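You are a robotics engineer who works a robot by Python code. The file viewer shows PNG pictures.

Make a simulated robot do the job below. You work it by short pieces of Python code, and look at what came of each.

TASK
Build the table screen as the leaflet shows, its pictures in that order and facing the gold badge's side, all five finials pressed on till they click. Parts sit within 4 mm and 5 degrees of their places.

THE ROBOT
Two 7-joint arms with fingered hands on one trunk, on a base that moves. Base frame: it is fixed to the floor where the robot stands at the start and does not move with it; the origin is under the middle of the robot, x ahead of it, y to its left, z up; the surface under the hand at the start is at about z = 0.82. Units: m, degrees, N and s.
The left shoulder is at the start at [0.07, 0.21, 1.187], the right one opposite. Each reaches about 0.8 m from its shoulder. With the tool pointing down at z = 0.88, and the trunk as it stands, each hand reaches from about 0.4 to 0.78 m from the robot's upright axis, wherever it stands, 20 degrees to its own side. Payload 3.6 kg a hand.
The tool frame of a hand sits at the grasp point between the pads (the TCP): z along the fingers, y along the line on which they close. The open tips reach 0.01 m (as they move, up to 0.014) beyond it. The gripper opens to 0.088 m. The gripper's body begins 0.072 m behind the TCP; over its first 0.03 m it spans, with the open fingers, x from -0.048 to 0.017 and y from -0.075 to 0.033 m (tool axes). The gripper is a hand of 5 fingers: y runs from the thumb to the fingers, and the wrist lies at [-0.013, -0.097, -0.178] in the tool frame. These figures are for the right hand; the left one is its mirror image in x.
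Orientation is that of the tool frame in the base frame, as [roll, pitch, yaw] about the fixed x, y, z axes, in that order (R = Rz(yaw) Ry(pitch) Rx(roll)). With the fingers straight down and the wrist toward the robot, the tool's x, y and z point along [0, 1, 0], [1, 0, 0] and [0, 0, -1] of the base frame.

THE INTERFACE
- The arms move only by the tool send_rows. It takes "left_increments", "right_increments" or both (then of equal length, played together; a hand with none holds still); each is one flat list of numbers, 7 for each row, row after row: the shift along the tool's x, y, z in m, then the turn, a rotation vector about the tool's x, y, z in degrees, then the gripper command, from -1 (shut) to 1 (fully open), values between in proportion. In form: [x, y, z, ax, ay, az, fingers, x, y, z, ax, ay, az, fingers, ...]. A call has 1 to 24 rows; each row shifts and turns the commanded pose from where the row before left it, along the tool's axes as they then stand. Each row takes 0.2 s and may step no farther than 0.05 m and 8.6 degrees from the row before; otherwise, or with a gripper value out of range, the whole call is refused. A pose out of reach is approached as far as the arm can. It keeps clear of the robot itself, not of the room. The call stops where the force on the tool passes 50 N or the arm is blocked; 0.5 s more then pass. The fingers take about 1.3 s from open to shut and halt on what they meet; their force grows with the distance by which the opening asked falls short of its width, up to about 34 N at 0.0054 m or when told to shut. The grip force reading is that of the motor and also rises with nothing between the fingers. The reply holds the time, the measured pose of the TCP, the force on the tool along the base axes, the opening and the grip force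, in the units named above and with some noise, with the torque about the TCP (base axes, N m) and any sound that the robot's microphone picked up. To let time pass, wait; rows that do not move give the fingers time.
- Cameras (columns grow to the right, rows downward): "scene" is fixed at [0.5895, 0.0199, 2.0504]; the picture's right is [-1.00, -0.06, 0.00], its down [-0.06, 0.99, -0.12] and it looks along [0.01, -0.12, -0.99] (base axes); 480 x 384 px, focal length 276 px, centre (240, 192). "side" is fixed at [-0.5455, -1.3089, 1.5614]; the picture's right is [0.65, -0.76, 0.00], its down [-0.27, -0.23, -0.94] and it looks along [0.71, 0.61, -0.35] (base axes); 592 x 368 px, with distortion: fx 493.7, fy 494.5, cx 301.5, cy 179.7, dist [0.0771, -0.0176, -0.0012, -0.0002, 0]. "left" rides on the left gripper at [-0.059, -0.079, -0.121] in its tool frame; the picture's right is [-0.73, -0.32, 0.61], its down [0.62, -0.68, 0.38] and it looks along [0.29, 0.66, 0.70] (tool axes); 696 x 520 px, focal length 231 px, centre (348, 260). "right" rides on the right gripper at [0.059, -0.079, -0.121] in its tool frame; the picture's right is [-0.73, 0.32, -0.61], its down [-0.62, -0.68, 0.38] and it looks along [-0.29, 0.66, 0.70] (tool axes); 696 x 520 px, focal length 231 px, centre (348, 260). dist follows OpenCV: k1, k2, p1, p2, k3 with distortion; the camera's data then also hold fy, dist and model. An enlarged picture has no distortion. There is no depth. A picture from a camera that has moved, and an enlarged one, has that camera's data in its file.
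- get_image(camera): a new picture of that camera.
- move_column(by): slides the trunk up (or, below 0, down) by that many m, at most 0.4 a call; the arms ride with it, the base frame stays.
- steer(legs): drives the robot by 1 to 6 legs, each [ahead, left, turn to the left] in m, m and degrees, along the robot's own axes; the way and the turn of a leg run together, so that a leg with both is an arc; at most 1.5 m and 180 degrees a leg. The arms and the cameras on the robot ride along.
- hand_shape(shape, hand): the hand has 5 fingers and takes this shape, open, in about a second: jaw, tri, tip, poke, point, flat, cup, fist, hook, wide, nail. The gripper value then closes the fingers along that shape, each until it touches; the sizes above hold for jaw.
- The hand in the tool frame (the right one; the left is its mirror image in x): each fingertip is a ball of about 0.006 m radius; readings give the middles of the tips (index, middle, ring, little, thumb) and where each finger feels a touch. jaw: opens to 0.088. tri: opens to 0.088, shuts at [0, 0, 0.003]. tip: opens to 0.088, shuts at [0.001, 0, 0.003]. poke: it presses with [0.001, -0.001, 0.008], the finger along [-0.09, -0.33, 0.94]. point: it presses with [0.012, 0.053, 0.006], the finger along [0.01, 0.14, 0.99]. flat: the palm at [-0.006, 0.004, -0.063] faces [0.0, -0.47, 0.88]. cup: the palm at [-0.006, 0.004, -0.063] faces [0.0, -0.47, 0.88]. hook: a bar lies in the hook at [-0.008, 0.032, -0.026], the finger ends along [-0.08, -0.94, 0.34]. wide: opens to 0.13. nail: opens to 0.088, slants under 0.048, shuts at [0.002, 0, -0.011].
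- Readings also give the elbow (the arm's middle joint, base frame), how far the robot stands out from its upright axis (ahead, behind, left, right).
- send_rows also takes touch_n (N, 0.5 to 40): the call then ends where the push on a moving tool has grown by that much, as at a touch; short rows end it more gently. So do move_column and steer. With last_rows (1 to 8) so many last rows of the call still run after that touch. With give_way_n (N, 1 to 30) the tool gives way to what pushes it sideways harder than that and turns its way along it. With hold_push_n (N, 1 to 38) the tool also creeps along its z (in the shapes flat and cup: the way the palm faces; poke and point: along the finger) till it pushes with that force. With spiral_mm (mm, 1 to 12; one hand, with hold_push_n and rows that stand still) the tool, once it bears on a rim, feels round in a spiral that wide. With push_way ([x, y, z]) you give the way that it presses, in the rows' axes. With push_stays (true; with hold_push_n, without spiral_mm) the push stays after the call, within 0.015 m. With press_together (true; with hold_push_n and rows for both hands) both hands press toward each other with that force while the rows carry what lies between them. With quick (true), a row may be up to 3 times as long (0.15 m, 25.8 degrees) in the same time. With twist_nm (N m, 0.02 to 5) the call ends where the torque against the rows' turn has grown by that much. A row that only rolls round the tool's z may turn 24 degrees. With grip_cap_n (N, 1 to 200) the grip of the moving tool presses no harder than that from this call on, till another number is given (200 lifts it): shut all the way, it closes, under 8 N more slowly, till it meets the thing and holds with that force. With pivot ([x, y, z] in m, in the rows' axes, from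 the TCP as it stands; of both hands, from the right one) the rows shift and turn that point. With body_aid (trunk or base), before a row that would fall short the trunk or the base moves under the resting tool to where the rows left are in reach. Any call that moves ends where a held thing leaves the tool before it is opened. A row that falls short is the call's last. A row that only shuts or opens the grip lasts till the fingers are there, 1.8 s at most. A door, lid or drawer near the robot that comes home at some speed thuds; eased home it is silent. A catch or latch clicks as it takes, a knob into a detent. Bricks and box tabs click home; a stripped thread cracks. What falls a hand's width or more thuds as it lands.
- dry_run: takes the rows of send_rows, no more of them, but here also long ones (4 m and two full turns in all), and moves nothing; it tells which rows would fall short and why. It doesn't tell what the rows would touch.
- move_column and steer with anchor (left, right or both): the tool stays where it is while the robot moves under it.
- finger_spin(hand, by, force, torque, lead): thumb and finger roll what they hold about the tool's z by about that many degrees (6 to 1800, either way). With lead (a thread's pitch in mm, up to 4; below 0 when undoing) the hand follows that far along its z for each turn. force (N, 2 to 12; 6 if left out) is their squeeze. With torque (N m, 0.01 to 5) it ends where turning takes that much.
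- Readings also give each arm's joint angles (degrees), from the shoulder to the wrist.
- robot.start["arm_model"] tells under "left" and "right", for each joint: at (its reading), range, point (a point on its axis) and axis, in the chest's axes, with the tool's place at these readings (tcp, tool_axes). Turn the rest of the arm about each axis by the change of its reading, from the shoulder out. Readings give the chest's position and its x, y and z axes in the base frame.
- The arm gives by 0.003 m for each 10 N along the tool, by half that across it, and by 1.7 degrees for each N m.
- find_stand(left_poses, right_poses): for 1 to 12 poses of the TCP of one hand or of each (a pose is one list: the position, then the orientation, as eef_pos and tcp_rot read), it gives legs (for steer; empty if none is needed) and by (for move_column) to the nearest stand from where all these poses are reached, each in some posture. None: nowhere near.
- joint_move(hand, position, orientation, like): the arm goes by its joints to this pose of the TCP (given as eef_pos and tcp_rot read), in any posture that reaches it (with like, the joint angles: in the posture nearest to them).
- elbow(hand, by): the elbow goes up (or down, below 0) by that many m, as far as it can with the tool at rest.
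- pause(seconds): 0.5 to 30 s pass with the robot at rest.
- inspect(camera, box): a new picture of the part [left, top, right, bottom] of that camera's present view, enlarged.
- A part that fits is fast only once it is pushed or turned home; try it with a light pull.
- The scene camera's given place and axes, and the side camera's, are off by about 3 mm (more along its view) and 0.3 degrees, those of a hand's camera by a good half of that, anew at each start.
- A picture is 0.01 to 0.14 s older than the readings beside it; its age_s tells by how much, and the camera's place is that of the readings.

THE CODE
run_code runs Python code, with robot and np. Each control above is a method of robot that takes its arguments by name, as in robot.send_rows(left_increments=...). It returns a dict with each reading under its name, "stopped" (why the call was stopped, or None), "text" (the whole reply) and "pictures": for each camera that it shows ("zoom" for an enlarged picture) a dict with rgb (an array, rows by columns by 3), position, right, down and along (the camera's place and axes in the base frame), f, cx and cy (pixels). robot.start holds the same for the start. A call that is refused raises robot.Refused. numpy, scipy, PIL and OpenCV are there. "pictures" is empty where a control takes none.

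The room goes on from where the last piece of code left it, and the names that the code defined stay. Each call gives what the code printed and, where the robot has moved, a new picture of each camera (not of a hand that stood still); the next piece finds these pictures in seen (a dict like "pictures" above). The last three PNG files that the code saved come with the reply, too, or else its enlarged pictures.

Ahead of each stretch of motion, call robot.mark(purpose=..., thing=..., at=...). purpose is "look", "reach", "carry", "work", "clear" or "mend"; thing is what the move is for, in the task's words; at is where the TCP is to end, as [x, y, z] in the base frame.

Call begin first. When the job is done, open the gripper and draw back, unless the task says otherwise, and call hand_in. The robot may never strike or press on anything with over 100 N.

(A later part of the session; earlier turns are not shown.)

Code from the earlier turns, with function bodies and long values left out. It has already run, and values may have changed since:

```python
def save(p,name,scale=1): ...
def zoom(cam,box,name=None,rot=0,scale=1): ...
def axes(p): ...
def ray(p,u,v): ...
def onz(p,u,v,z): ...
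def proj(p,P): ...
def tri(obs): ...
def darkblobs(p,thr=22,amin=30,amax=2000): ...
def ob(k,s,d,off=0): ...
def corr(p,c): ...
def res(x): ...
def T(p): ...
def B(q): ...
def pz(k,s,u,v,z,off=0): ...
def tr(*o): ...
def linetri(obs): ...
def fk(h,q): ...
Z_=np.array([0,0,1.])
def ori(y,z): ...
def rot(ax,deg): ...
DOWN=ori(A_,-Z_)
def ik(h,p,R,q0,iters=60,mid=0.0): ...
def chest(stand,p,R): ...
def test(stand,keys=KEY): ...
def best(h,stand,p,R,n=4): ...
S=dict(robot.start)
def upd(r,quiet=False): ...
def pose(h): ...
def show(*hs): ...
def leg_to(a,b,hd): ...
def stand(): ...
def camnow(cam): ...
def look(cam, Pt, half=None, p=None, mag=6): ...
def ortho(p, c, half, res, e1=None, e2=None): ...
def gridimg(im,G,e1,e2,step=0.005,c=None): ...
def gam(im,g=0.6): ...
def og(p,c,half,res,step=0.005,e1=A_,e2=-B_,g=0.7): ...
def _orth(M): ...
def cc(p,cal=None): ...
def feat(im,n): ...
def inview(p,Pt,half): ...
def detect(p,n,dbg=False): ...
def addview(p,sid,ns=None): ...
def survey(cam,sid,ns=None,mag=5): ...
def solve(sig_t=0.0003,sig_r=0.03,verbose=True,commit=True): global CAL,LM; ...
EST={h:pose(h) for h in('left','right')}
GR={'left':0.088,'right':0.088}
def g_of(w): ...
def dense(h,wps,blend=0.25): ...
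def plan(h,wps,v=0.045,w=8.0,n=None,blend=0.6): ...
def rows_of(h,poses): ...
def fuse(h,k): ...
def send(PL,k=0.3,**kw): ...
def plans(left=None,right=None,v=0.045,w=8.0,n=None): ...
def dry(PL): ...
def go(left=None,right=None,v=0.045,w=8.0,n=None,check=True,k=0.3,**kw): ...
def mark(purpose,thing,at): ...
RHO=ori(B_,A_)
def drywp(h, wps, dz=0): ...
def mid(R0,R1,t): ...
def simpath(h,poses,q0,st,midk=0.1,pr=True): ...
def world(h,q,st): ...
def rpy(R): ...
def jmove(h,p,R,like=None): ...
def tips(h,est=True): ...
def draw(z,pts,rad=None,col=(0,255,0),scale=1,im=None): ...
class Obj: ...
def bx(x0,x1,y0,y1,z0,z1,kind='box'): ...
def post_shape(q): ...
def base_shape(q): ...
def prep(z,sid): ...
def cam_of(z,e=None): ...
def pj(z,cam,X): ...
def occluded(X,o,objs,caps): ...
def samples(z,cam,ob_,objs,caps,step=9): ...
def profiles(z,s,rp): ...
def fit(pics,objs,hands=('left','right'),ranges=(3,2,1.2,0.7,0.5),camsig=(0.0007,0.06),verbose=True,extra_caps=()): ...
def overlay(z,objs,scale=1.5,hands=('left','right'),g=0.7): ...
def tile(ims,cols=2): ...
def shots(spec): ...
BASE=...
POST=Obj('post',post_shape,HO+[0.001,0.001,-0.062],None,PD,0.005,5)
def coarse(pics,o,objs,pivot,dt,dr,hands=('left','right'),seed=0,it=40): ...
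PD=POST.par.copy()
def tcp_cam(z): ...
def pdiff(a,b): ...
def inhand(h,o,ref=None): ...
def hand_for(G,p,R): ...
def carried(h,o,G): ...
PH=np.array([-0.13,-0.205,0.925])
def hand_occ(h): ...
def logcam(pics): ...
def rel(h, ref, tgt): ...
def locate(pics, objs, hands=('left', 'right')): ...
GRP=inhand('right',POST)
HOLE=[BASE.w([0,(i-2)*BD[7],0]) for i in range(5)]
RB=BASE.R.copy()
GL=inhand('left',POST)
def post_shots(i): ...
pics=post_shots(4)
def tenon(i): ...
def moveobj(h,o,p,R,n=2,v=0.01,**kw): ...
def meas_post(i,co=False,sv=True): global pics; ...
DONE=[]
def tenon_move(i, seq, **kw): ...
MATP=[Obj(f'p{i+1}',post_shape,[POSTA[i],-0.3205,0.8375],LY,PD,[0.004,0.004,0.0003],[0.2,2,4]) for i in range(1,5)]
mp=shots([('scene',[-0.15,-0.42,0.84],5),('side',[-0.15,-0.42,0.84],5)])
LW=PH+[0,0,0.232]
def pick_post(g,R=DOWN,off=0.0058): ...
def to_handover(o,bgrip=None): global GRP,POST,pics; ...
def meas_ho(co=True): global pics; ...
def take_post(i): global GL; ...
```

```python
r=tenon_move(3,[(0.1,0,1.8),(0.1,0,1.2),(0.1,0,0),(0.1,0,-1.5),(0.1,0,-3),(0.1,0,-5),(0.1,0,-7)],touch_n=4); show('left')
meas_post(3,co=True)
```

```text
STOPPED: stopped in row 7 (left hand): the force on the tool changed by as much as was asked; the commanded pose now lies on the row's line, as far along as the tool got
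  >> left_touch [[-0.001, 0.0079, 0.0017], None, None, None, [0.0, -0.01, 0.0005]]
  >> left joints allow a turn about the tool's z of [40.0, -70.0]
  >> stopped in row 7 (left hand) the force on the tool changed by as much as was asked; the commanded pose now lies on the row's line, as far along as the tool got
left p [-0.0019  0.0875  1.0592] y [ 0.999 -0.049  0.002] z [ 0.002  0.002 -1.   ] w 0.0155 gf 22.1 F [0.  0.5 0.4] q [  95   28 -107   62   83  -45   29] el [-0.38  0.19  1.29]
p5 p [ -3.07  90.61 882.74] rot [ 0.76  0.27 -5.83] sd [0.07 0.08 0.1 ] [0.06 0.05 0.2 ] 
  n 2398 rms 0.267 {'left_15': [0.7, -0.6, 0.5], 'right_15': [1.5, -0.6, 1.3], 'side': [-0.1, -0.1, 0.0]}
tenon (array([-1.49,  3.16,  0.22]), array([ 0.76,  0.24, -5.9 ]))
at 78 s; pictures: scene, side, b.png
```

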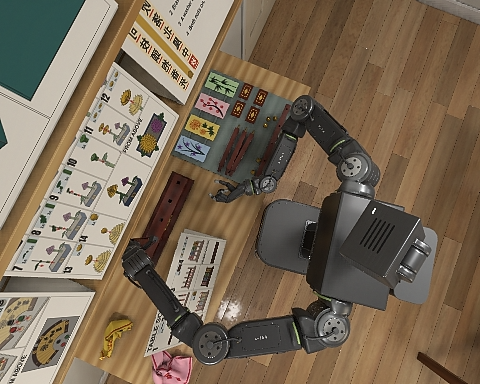

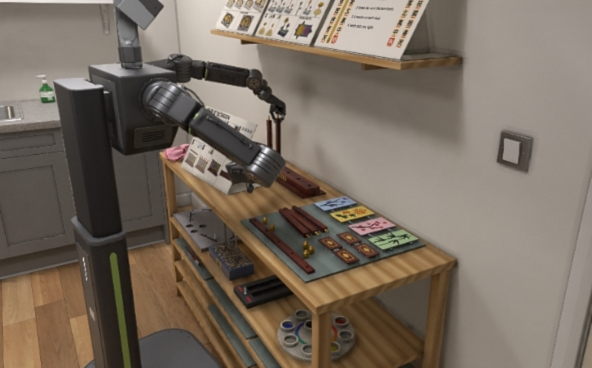

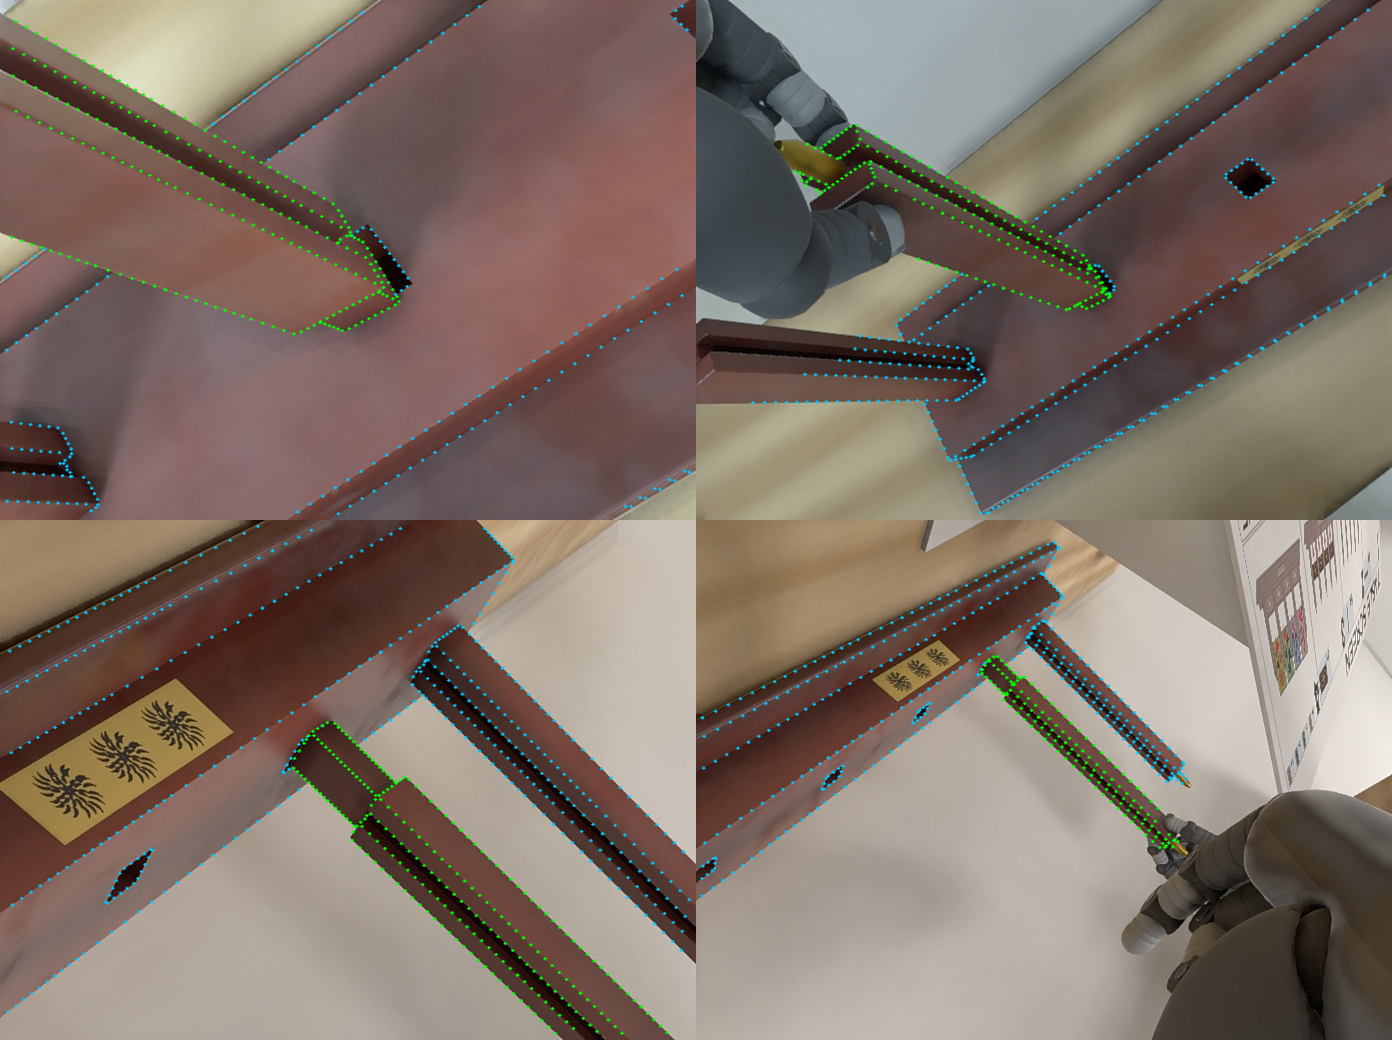

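```python
mark('mend','post',EST['left'][0])
G=inhand('left',POST); p,R=EST['left']
ph,Rh=hand_for(G,HOLE[3]+[0,0,PD[6]+0.0016],RB)
r=send({'left':[(p+[0,0,0.0015],R,0.0),((p+ph)/2+[0,0,0.001],mid(R,Rh,0.5),0.0),(ph,Rh,0.0)]},k=0); carried('left',POST,G); show('left'); print(S['left_fingertips'])
meas_post(3,co=True)
z=look('left',EST['left'][0],mag=5); save(draw(z,tips('left'),0.006,scale=1.3),'a.png')
z=look('side',EST['left'][0],mag=12); save(z,'c.png',1.5)
```

```text
>> left_touch [[-0.0003, 0.0081, 0.0014], None, None, None, [0.0005, -0.0106, 0.0022]]
  >> left joints allow a turn about the tool's z of [50.0, -70.0]
left p [-0.0014  0.0858  1.0604] y [0.999 0.052 0.007] z [ 0.008 -0.014 -1.   ] w 0.0154 gf 21.6 F [-0.3 -0.7 -0.2] q [  95   28 -108   63   79  -46   39] el [-0.38  0.19  1.29]
[[-0.0005, 0.0103, 0.0019], [0.0064, -0.0018, -0.0493], [0.0208, -0.0039, -0.0549], [0.0308, -0.0047, -0.0586], [-0.0004, -0.0153, 0.0016]]
p5 p [ -1.28  87.45 883.23] rot [ 0.2  -0.23 -0.08] sd [0.07 0.09 0.11] [0.06 0.05 0.21] 
  n 2384 rms 0.281 {'left_16': [0.1, 0.1, 0.4], 'right_16': [1.7, -0.4, 1.3], 'side': [-0.1, -0.2, 0.0]}
tenon (array([ 0.51, -0.26,  0.71]), array([ 0.2 , -0.26, -0.15]))
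at 79 s; pictures: scene, left, side, b.png, a.png, c.png
```

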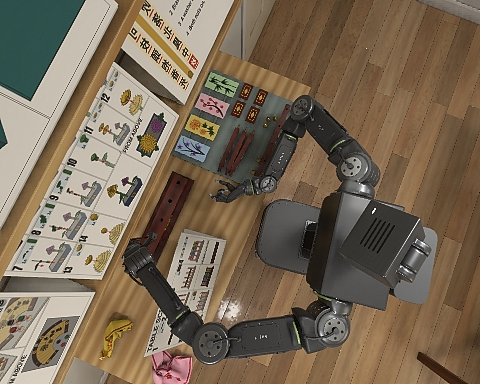

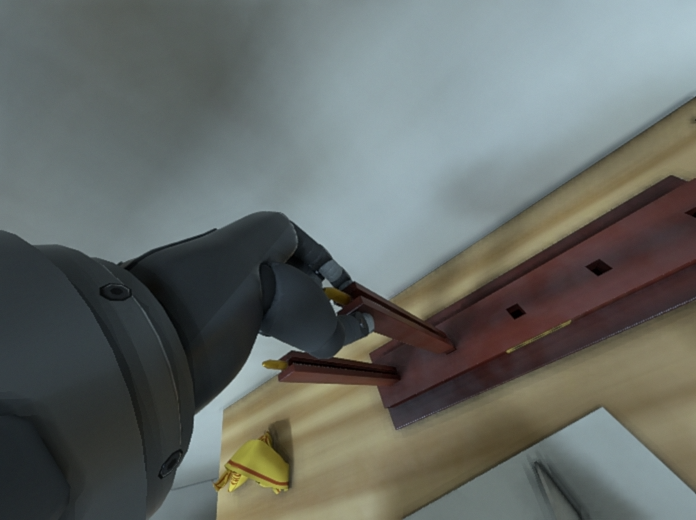

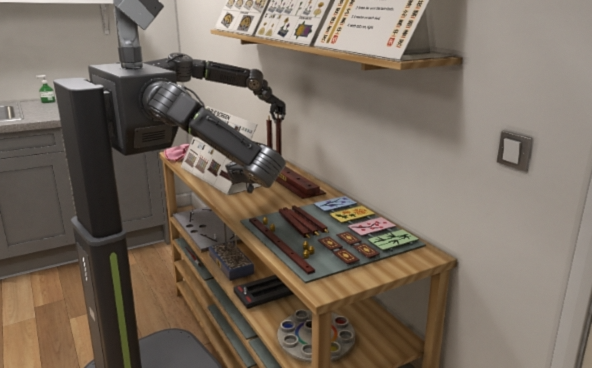

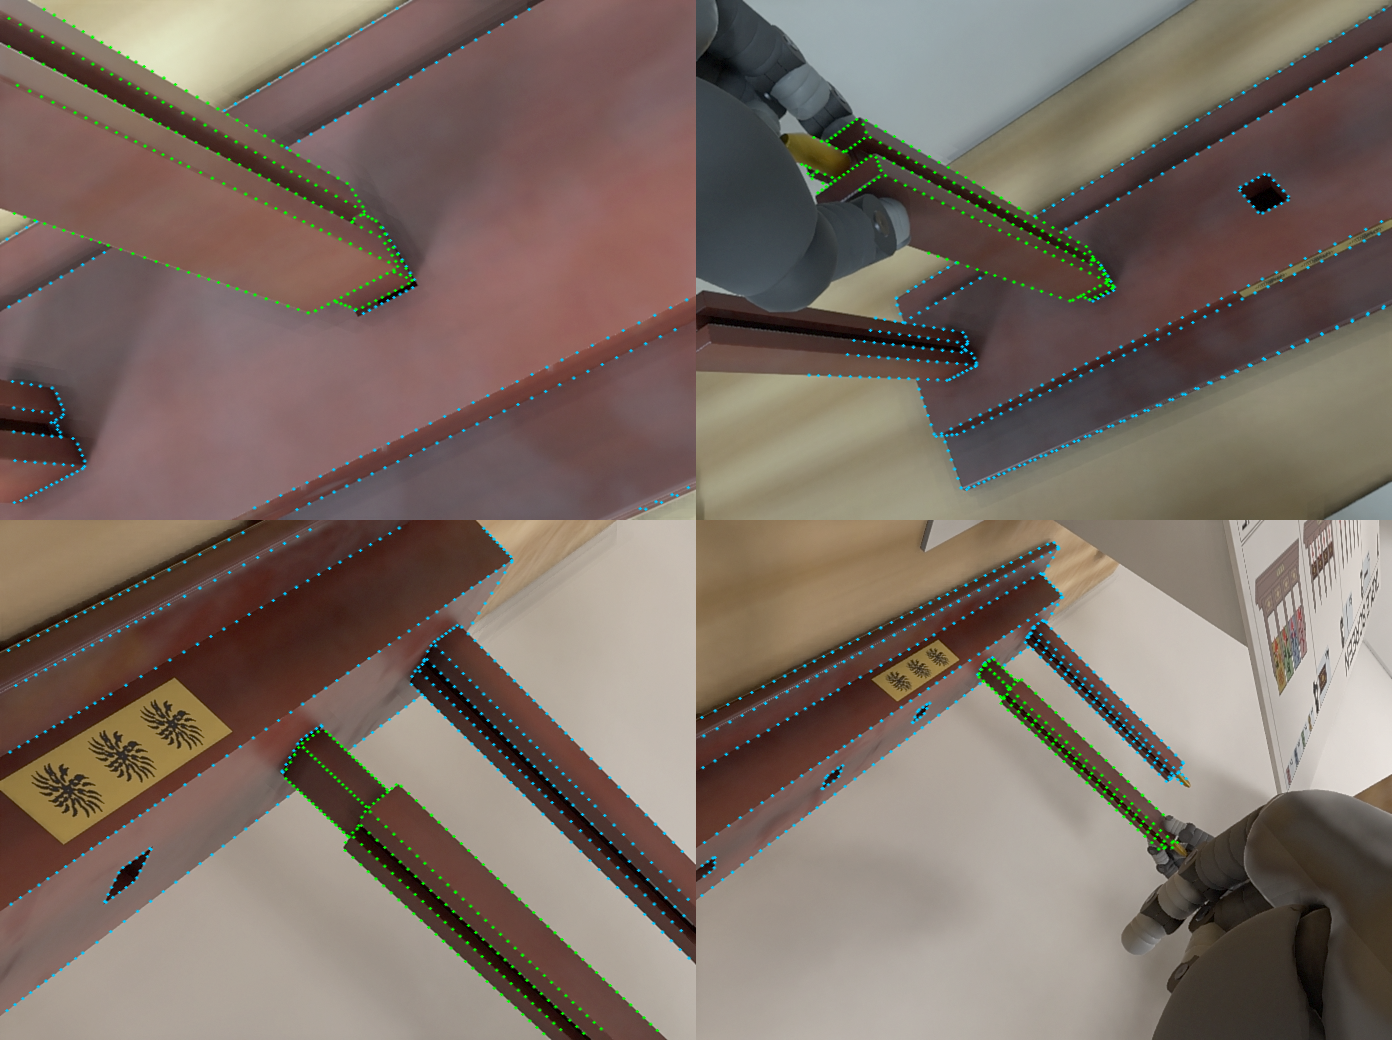

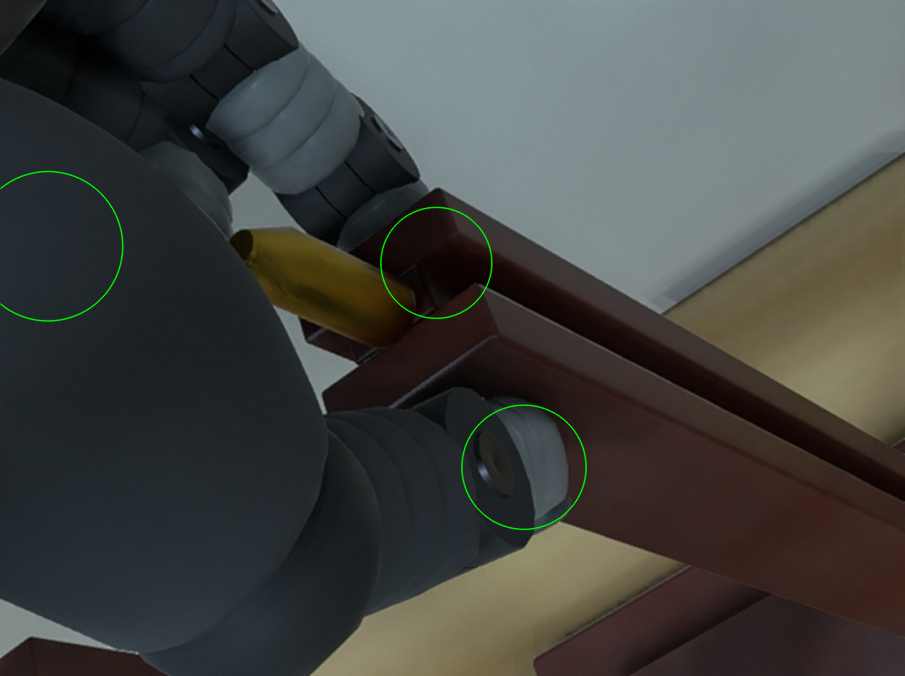

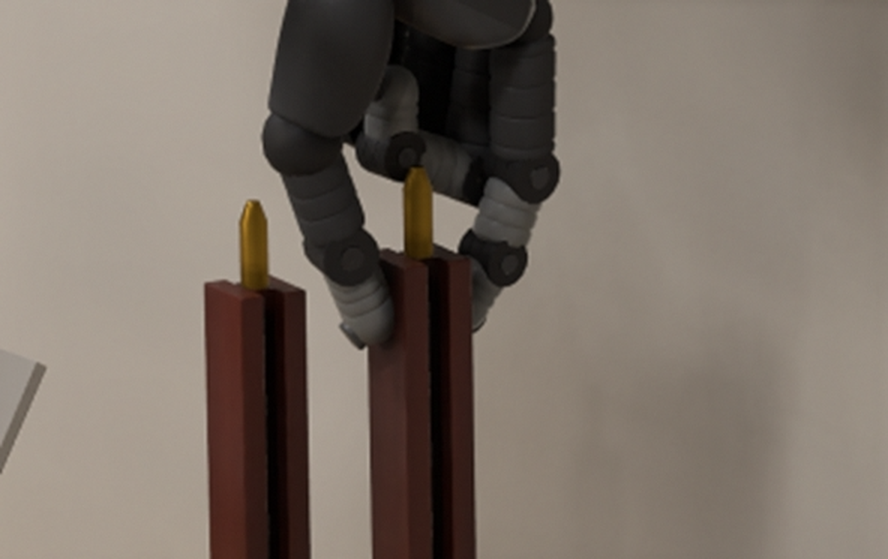

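```python
mark('work','post',EST['left'][0]-[0,0,0.027])
r=tenon_move(3,[(0.05,0,0.8),(0.05,0,0.5),(0.05,0,-0.5),(0.05,0,-2),(0.05,0,-4),(0.05,0,-7)],touch_n=4); show('left')
meas_post(3,co=True)
```

```text
>> left_touch [[-0.0009, 0.0087, 0.0018], None, None, None, [0.0003, -0.0095, 0.0028]]
  >> left joints allow a turn about the tool's z of [50.0, -70.0]
left p [-0.0024  0.0871  1.0542] y [0.999 0.051 0.007] z [ 0.008 -0.014 -1.   ] w 0.0155 gf 22.0 F [ 0.7  0.6 -0.9] q [  95   28 -108   63   79  -46   39] el [-0.38  0.19  1.29]
p5 p [ -1.88  87.68 875.74] rot [ 0.33 -0.26  1.44] sd [0.08 0.09 0.11] [0.06 0.05 0.22] 
  n 2334 rms 0.274 {'left_17': [0.3, 0.2, 0.2], 'right_17': [1.7, -0.5, 1.2], 'side': [-0.1, -0.2, 0.0]}
tenon (array([-0.08,  0.04, -6.78]), array([ 0.33, -0.29,  1.37]))
at 81 s; pictures: scene, left, side, b.png
```

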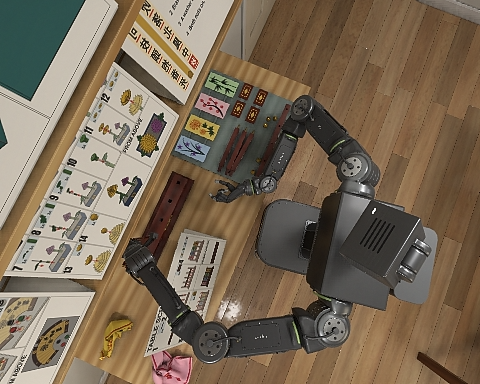

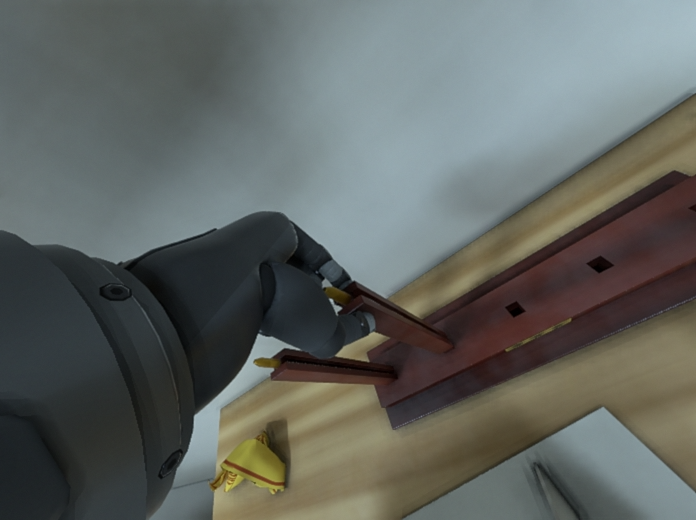

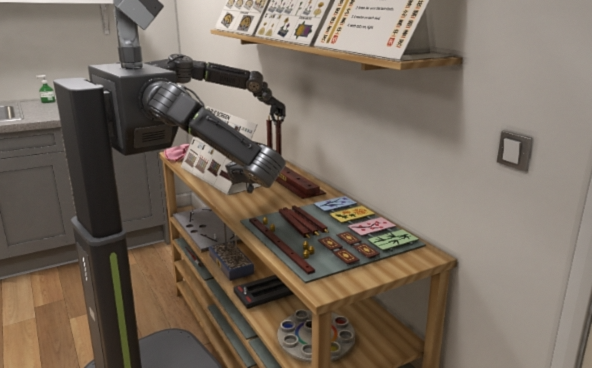

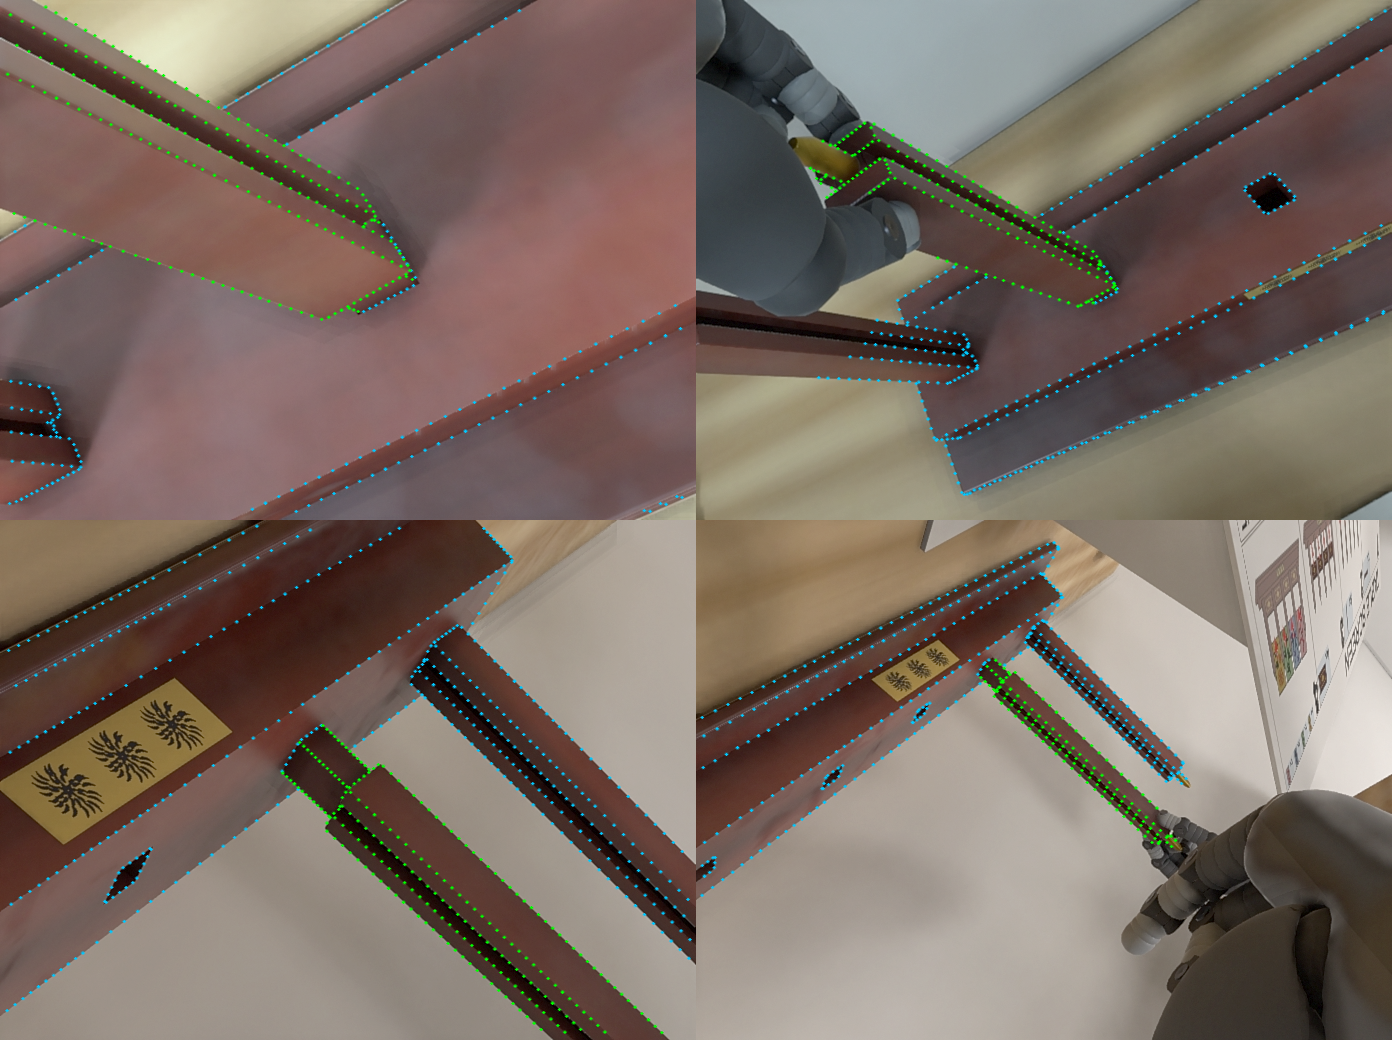

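```python
def seat(i):
    G=inhand('left',POST); PL=[]; z0=POST.p[2]-HOLE[i][2]
    for d in [x for x in (0.014,0.009,0.004) if x<z0-0.002]+[0.001,-0.002,-0.005,-0.007]:
        ph,Rh=hand_for(G,HOLE[i]+[0,0,d],RB); PL.append((ph,Rh,0.0))
    r=send({'left':PL},k=0,touch_n=14); show('left')
    ph,Rh=hand_for(G,HOLE[i],RB)
    if pose('left')[0][2]-ph[2]>0.003: print('NOT DOWN'); return False
    mark('clear','post',ph+[0,0,0.05])
    send({'left':[(ph,Rh,0.0),(ph,Rh,0.05)]},k=0)
    POST.p=HOLE[i].copy(); POST.R=RB.copy(); meas_post(i); POST.st=None; POST.name='post%d'%(i+1); DONE.append(POST); return True
seat(3)
MATP=MATP[:3]
def meas_mat(extra=()):
    global mp
    mp=shots([('scene',[-0.17,-0.42,0.84],5),('side',[-0.17,-0.42,0.84],5)]+list(extra))
    for o in MATP[::-1]: coarse(mp,o,MATP,o.w([0,0,0.1]),[0.005,0.003,0.0003],[0.1,0.1,3],hands=())
    fit(mp,MATP,hands=(),verbose=False)
    for o in MATP: print(o.name,o.p,o.w([0,0,0.19]))
    save(tile([overlay(z,MATP,1.4,()) for z in mp]),'a.png')
meas_mat()
```

```text
>> left_touch [[-0.0011, 0.0078, 0.0016], None, None, None, [-0.0012, -0.0104, 0.0008]]
  >> left joints allow a turn about the tool's z of [40.0, -70.0]
left off plan by [ 0.4 -0.   5.6] [-0.01 -0.07  0.02]
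left p [-0.      0.0885  1.0325] y [0.999 0.033 0.002] z [ 0.002 -0.017 -1.   ] w 0.0161 gf 22.1 F [-0.1  1.1 12.2] q [  92   26 -107   60   79  -44   36] el [-0.37  0.18  1.27]
  >> left joints allow a turn about the tool's z of [40.0, -70.0]
p5 p [ -1.74  87.8  857.05] rot [0.01 0.09 0.43] sd [0.08 0.09 0.1 ] [0.06 0.05 0.21] 
  n 2136 rms 0.263 {'left_18': [-0.1, -0.4, 0.4], 'right_18': [1.6, -0.2, 1.2], 'side': [-0.1, -0.1, 0.0]}
tenon (array([ -0.09,   0.01, -25.48]), array([0.01, 0.06, 0.36]))
p2 [-0.1956 -0.3219  0.8376] [-0.2092 -0.5114  0.8374]
p3 [-0.1754 -0.3199  0.8374] [-0.1749 -0.5099  0.8374]
p4 [-0.1394 -0.3197  0.8374] [-0.1382 -0.5097  0.8373]
at 85 s; pictures: scene, left, side, b.png, a.png
```

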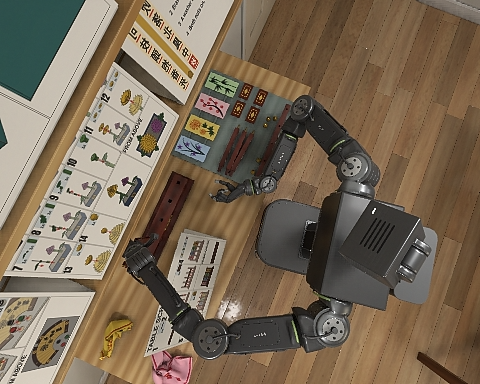

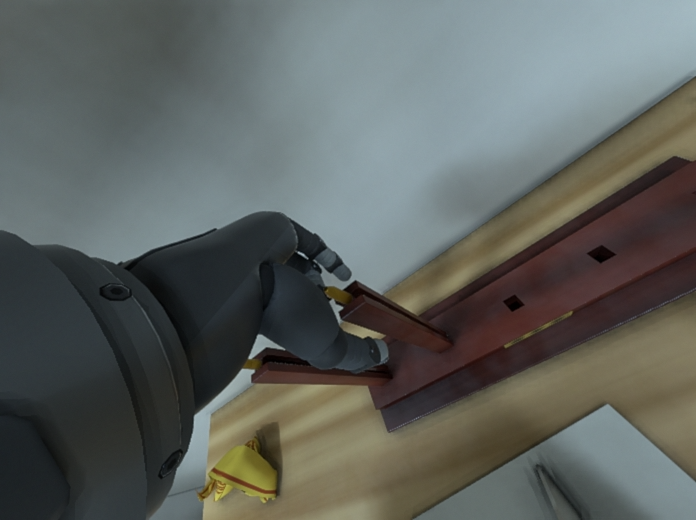

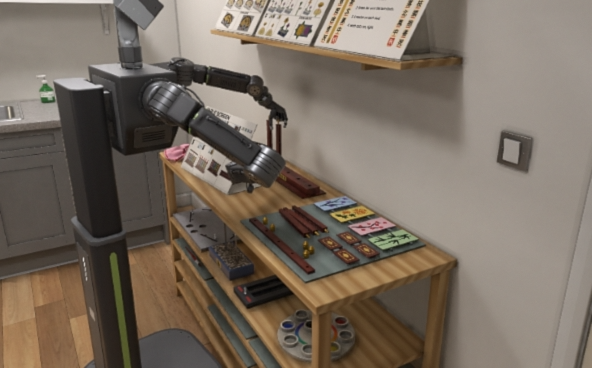

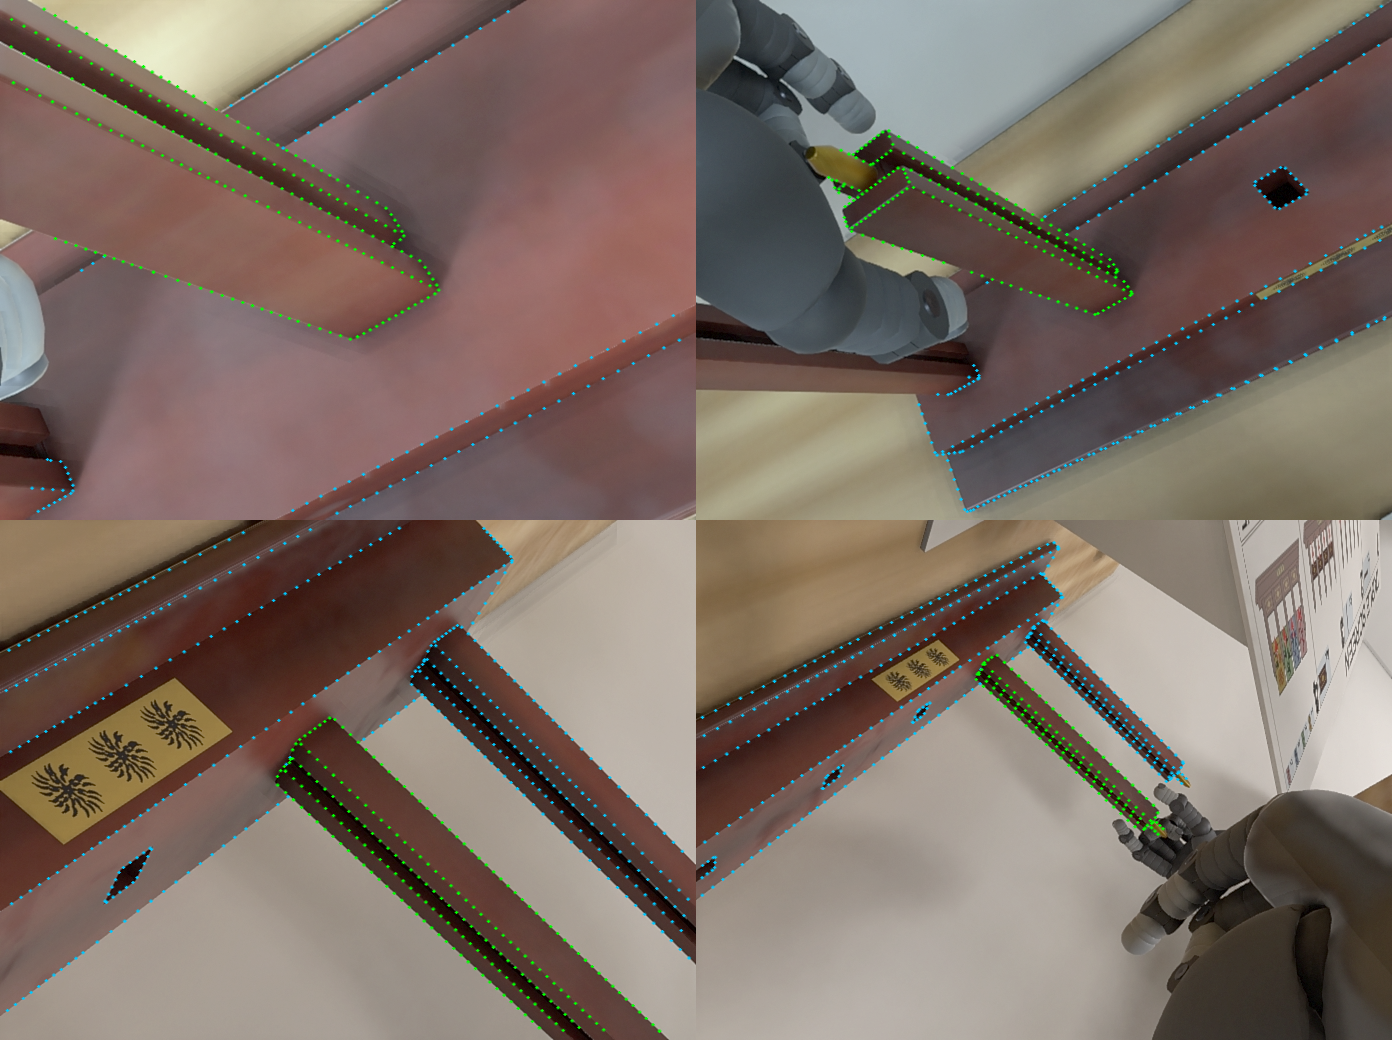

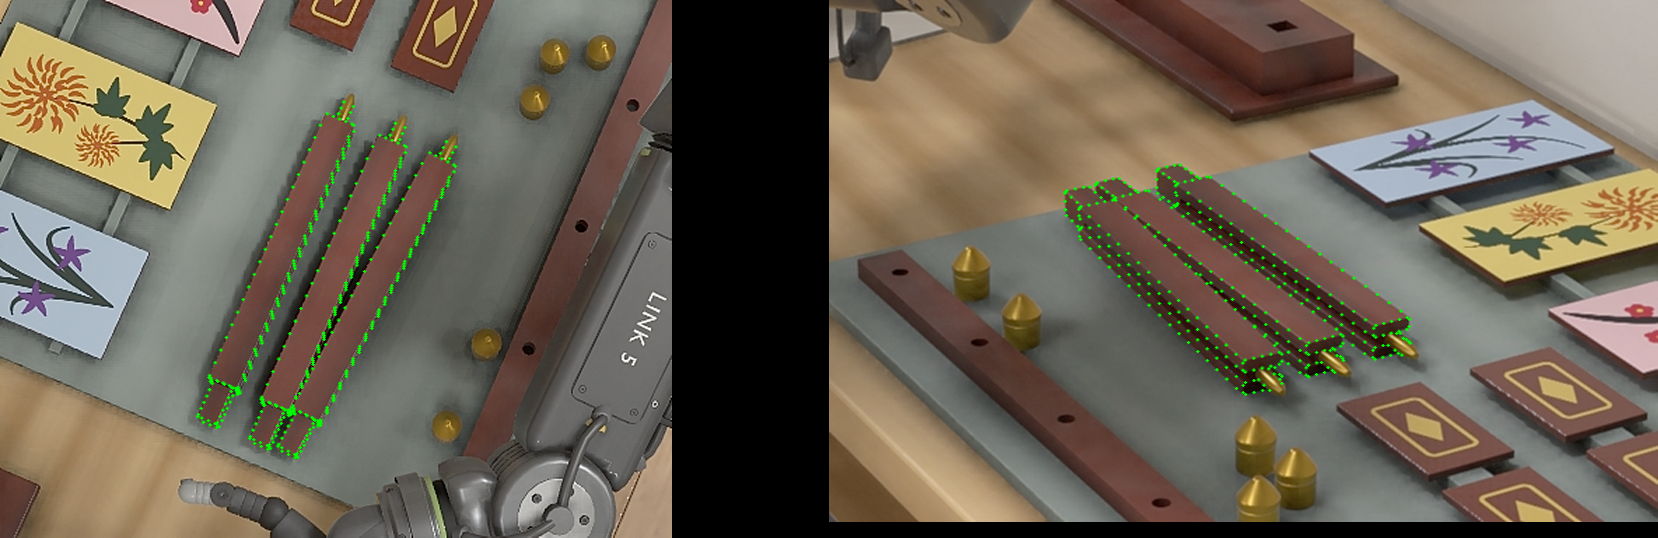

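```python
def post_grasp(o,s=0.080):
    g=o.w([0,0,s]); g[2]=0.8375; ax=o.R[:,2].copy(); ax[2]=0; y=np.cross(Z_,ax); y/=np.linalg.norm(y); y*=np.sign(y[0]); return g,ori(y,-Z_)
def reach_post(g,R,w=0.055,gap=0.007,via=None):
    y=R[:,1]; pL=EST['left'][0]; t=g+y*(-0.010-gap+w/2+0.0065)
    mark('reach','post',g)
    go(left=[(pL+[0,0,0.055],DOWN,0.06),((pL+LW)/2*[1,1,0]+[0,0,1.14],DOWN),(LW,DOWN)],
       right=[([-0.16,-0.32,0.95],mid(DOWN,RHO,0.3),0.05),(t+[0,0,0.05],R,w),(t+[0,0,0.018],R,w)]); return t
def pick_post(g,R,t,w=0.055,push=0.002):
    y=R[:,1]
    r=go(right=[(t+[0,0,0.007],R),(t+y*push*0.5+[0,0,0.002],R)],v=0.007,touch_n=5,check=False); show('right')
    if r['stopped']: return False
    PL=[(g+y*(push+(x-0.02)/2)+[0,0,0.002],R,x) for x in (w-0.012,w-0.024,0.022)]+[(g+y*push+[0,0,0.002],R,0.0)]*2
    send({'right':PL},grip_cap_n=20); show('right'); print(S['right_fingertips'])
    return 0.016<S['right_gripper_width']<0.021
g,R=post_grasp(MATP[2]); t=reach_post(g,R); print(t,tips('right')[4])
ok=pick_post(g,R,t)
z=look('side',EST['right'][0]+[0,0,0.01],mag=7); save(draw(z,tips('right'),0.006,scale=1.5),'a.png')
if ok:
    MATP[2].p=MATP[2].p+R[:,1]*0.002
    to_handover(MATP[2])
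```

```text
>> left joints allow a turn about the tool's z of [110.0, -50.0]
  >> right joints allow a turn about the tool's z of [30.0, -40.0]
[-0.1219 -0.3996  0.8375] [-0.1544 -0.4001  0.8521]
  >> right joints allow a turn about the tool's z of [40.0, -30.0]
right p [-0.1201 -0.4007  0.8393] y [1.    0.005 0.002] z [ 0.002  0.    -1.   ] w 0.058 gf 0.1 F [ 0.3 -0.8  0.4] q [ 34  55 -63  98  22 -52  65] el [-0.42 -0.6   1.12]
  >> right_touch [[0.0006, 0.0095, 0.0017], None, None, None, [-0.001, -0.0101, 0.001]]
  >> right joints allow a turn about the tool's z of [30.0, -40.0]
right p [-0.1355 -0.4005  0.8405] y [1.    0.005 0.002] z [ 0.002  0.    -1.   ] w 0.0161 gf 19.2 F [-0.4 -0.5 -1.1] q [ 32  57 -63 101  20 -53  68] el [-0.43 -0.61  1.12]
[[0.0011, 0.0114, 0.0015], [-0.0071, -0.0031, -0.0465], [-0.021, -0.0056, -0.0518], [-0.03, -0.0077, -0.0574], [0.0, -0.0134, 0.0023]]
  >> right_touch [[0.0006, 0.0096, 0.0025], None, None, None, [0.0004, -0.0096, 0.001]]
  >> right joints allow a turn about the tool's z of [170.0, -80.0]
right p [-0.1326 -0.2039  1.0053] y [-0.007  1.     0.003] z [1.    0.007 0.001] w 0.016 gf 20.2 F [ 0.  -0.1 -0.5] q [ 46  48 -90 114 -58 -45  24] el [-0.38 -0.57  1.12]
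(array([-0.0004,  0.001 ,  0.0016, -0.4349,  1.1452, -0.5776]), np.float64(-2066.7))
p4 p [-132.31 -204.2   926.79] rot [-0.39  1.23 -0.7 ] sd [0.18 0.15 0.13] [0.07 0.07 0.3 ] 
  n 1689 rms 0.282 {'left_20': [-0.3, 0.1, 0.4], 'right_20': [1.8, 0.3, 1.7], 'side': [0.2, -0.4, -0.1]}
at 97 s; pictures: scene, right, left, side, a.png, b.png
```

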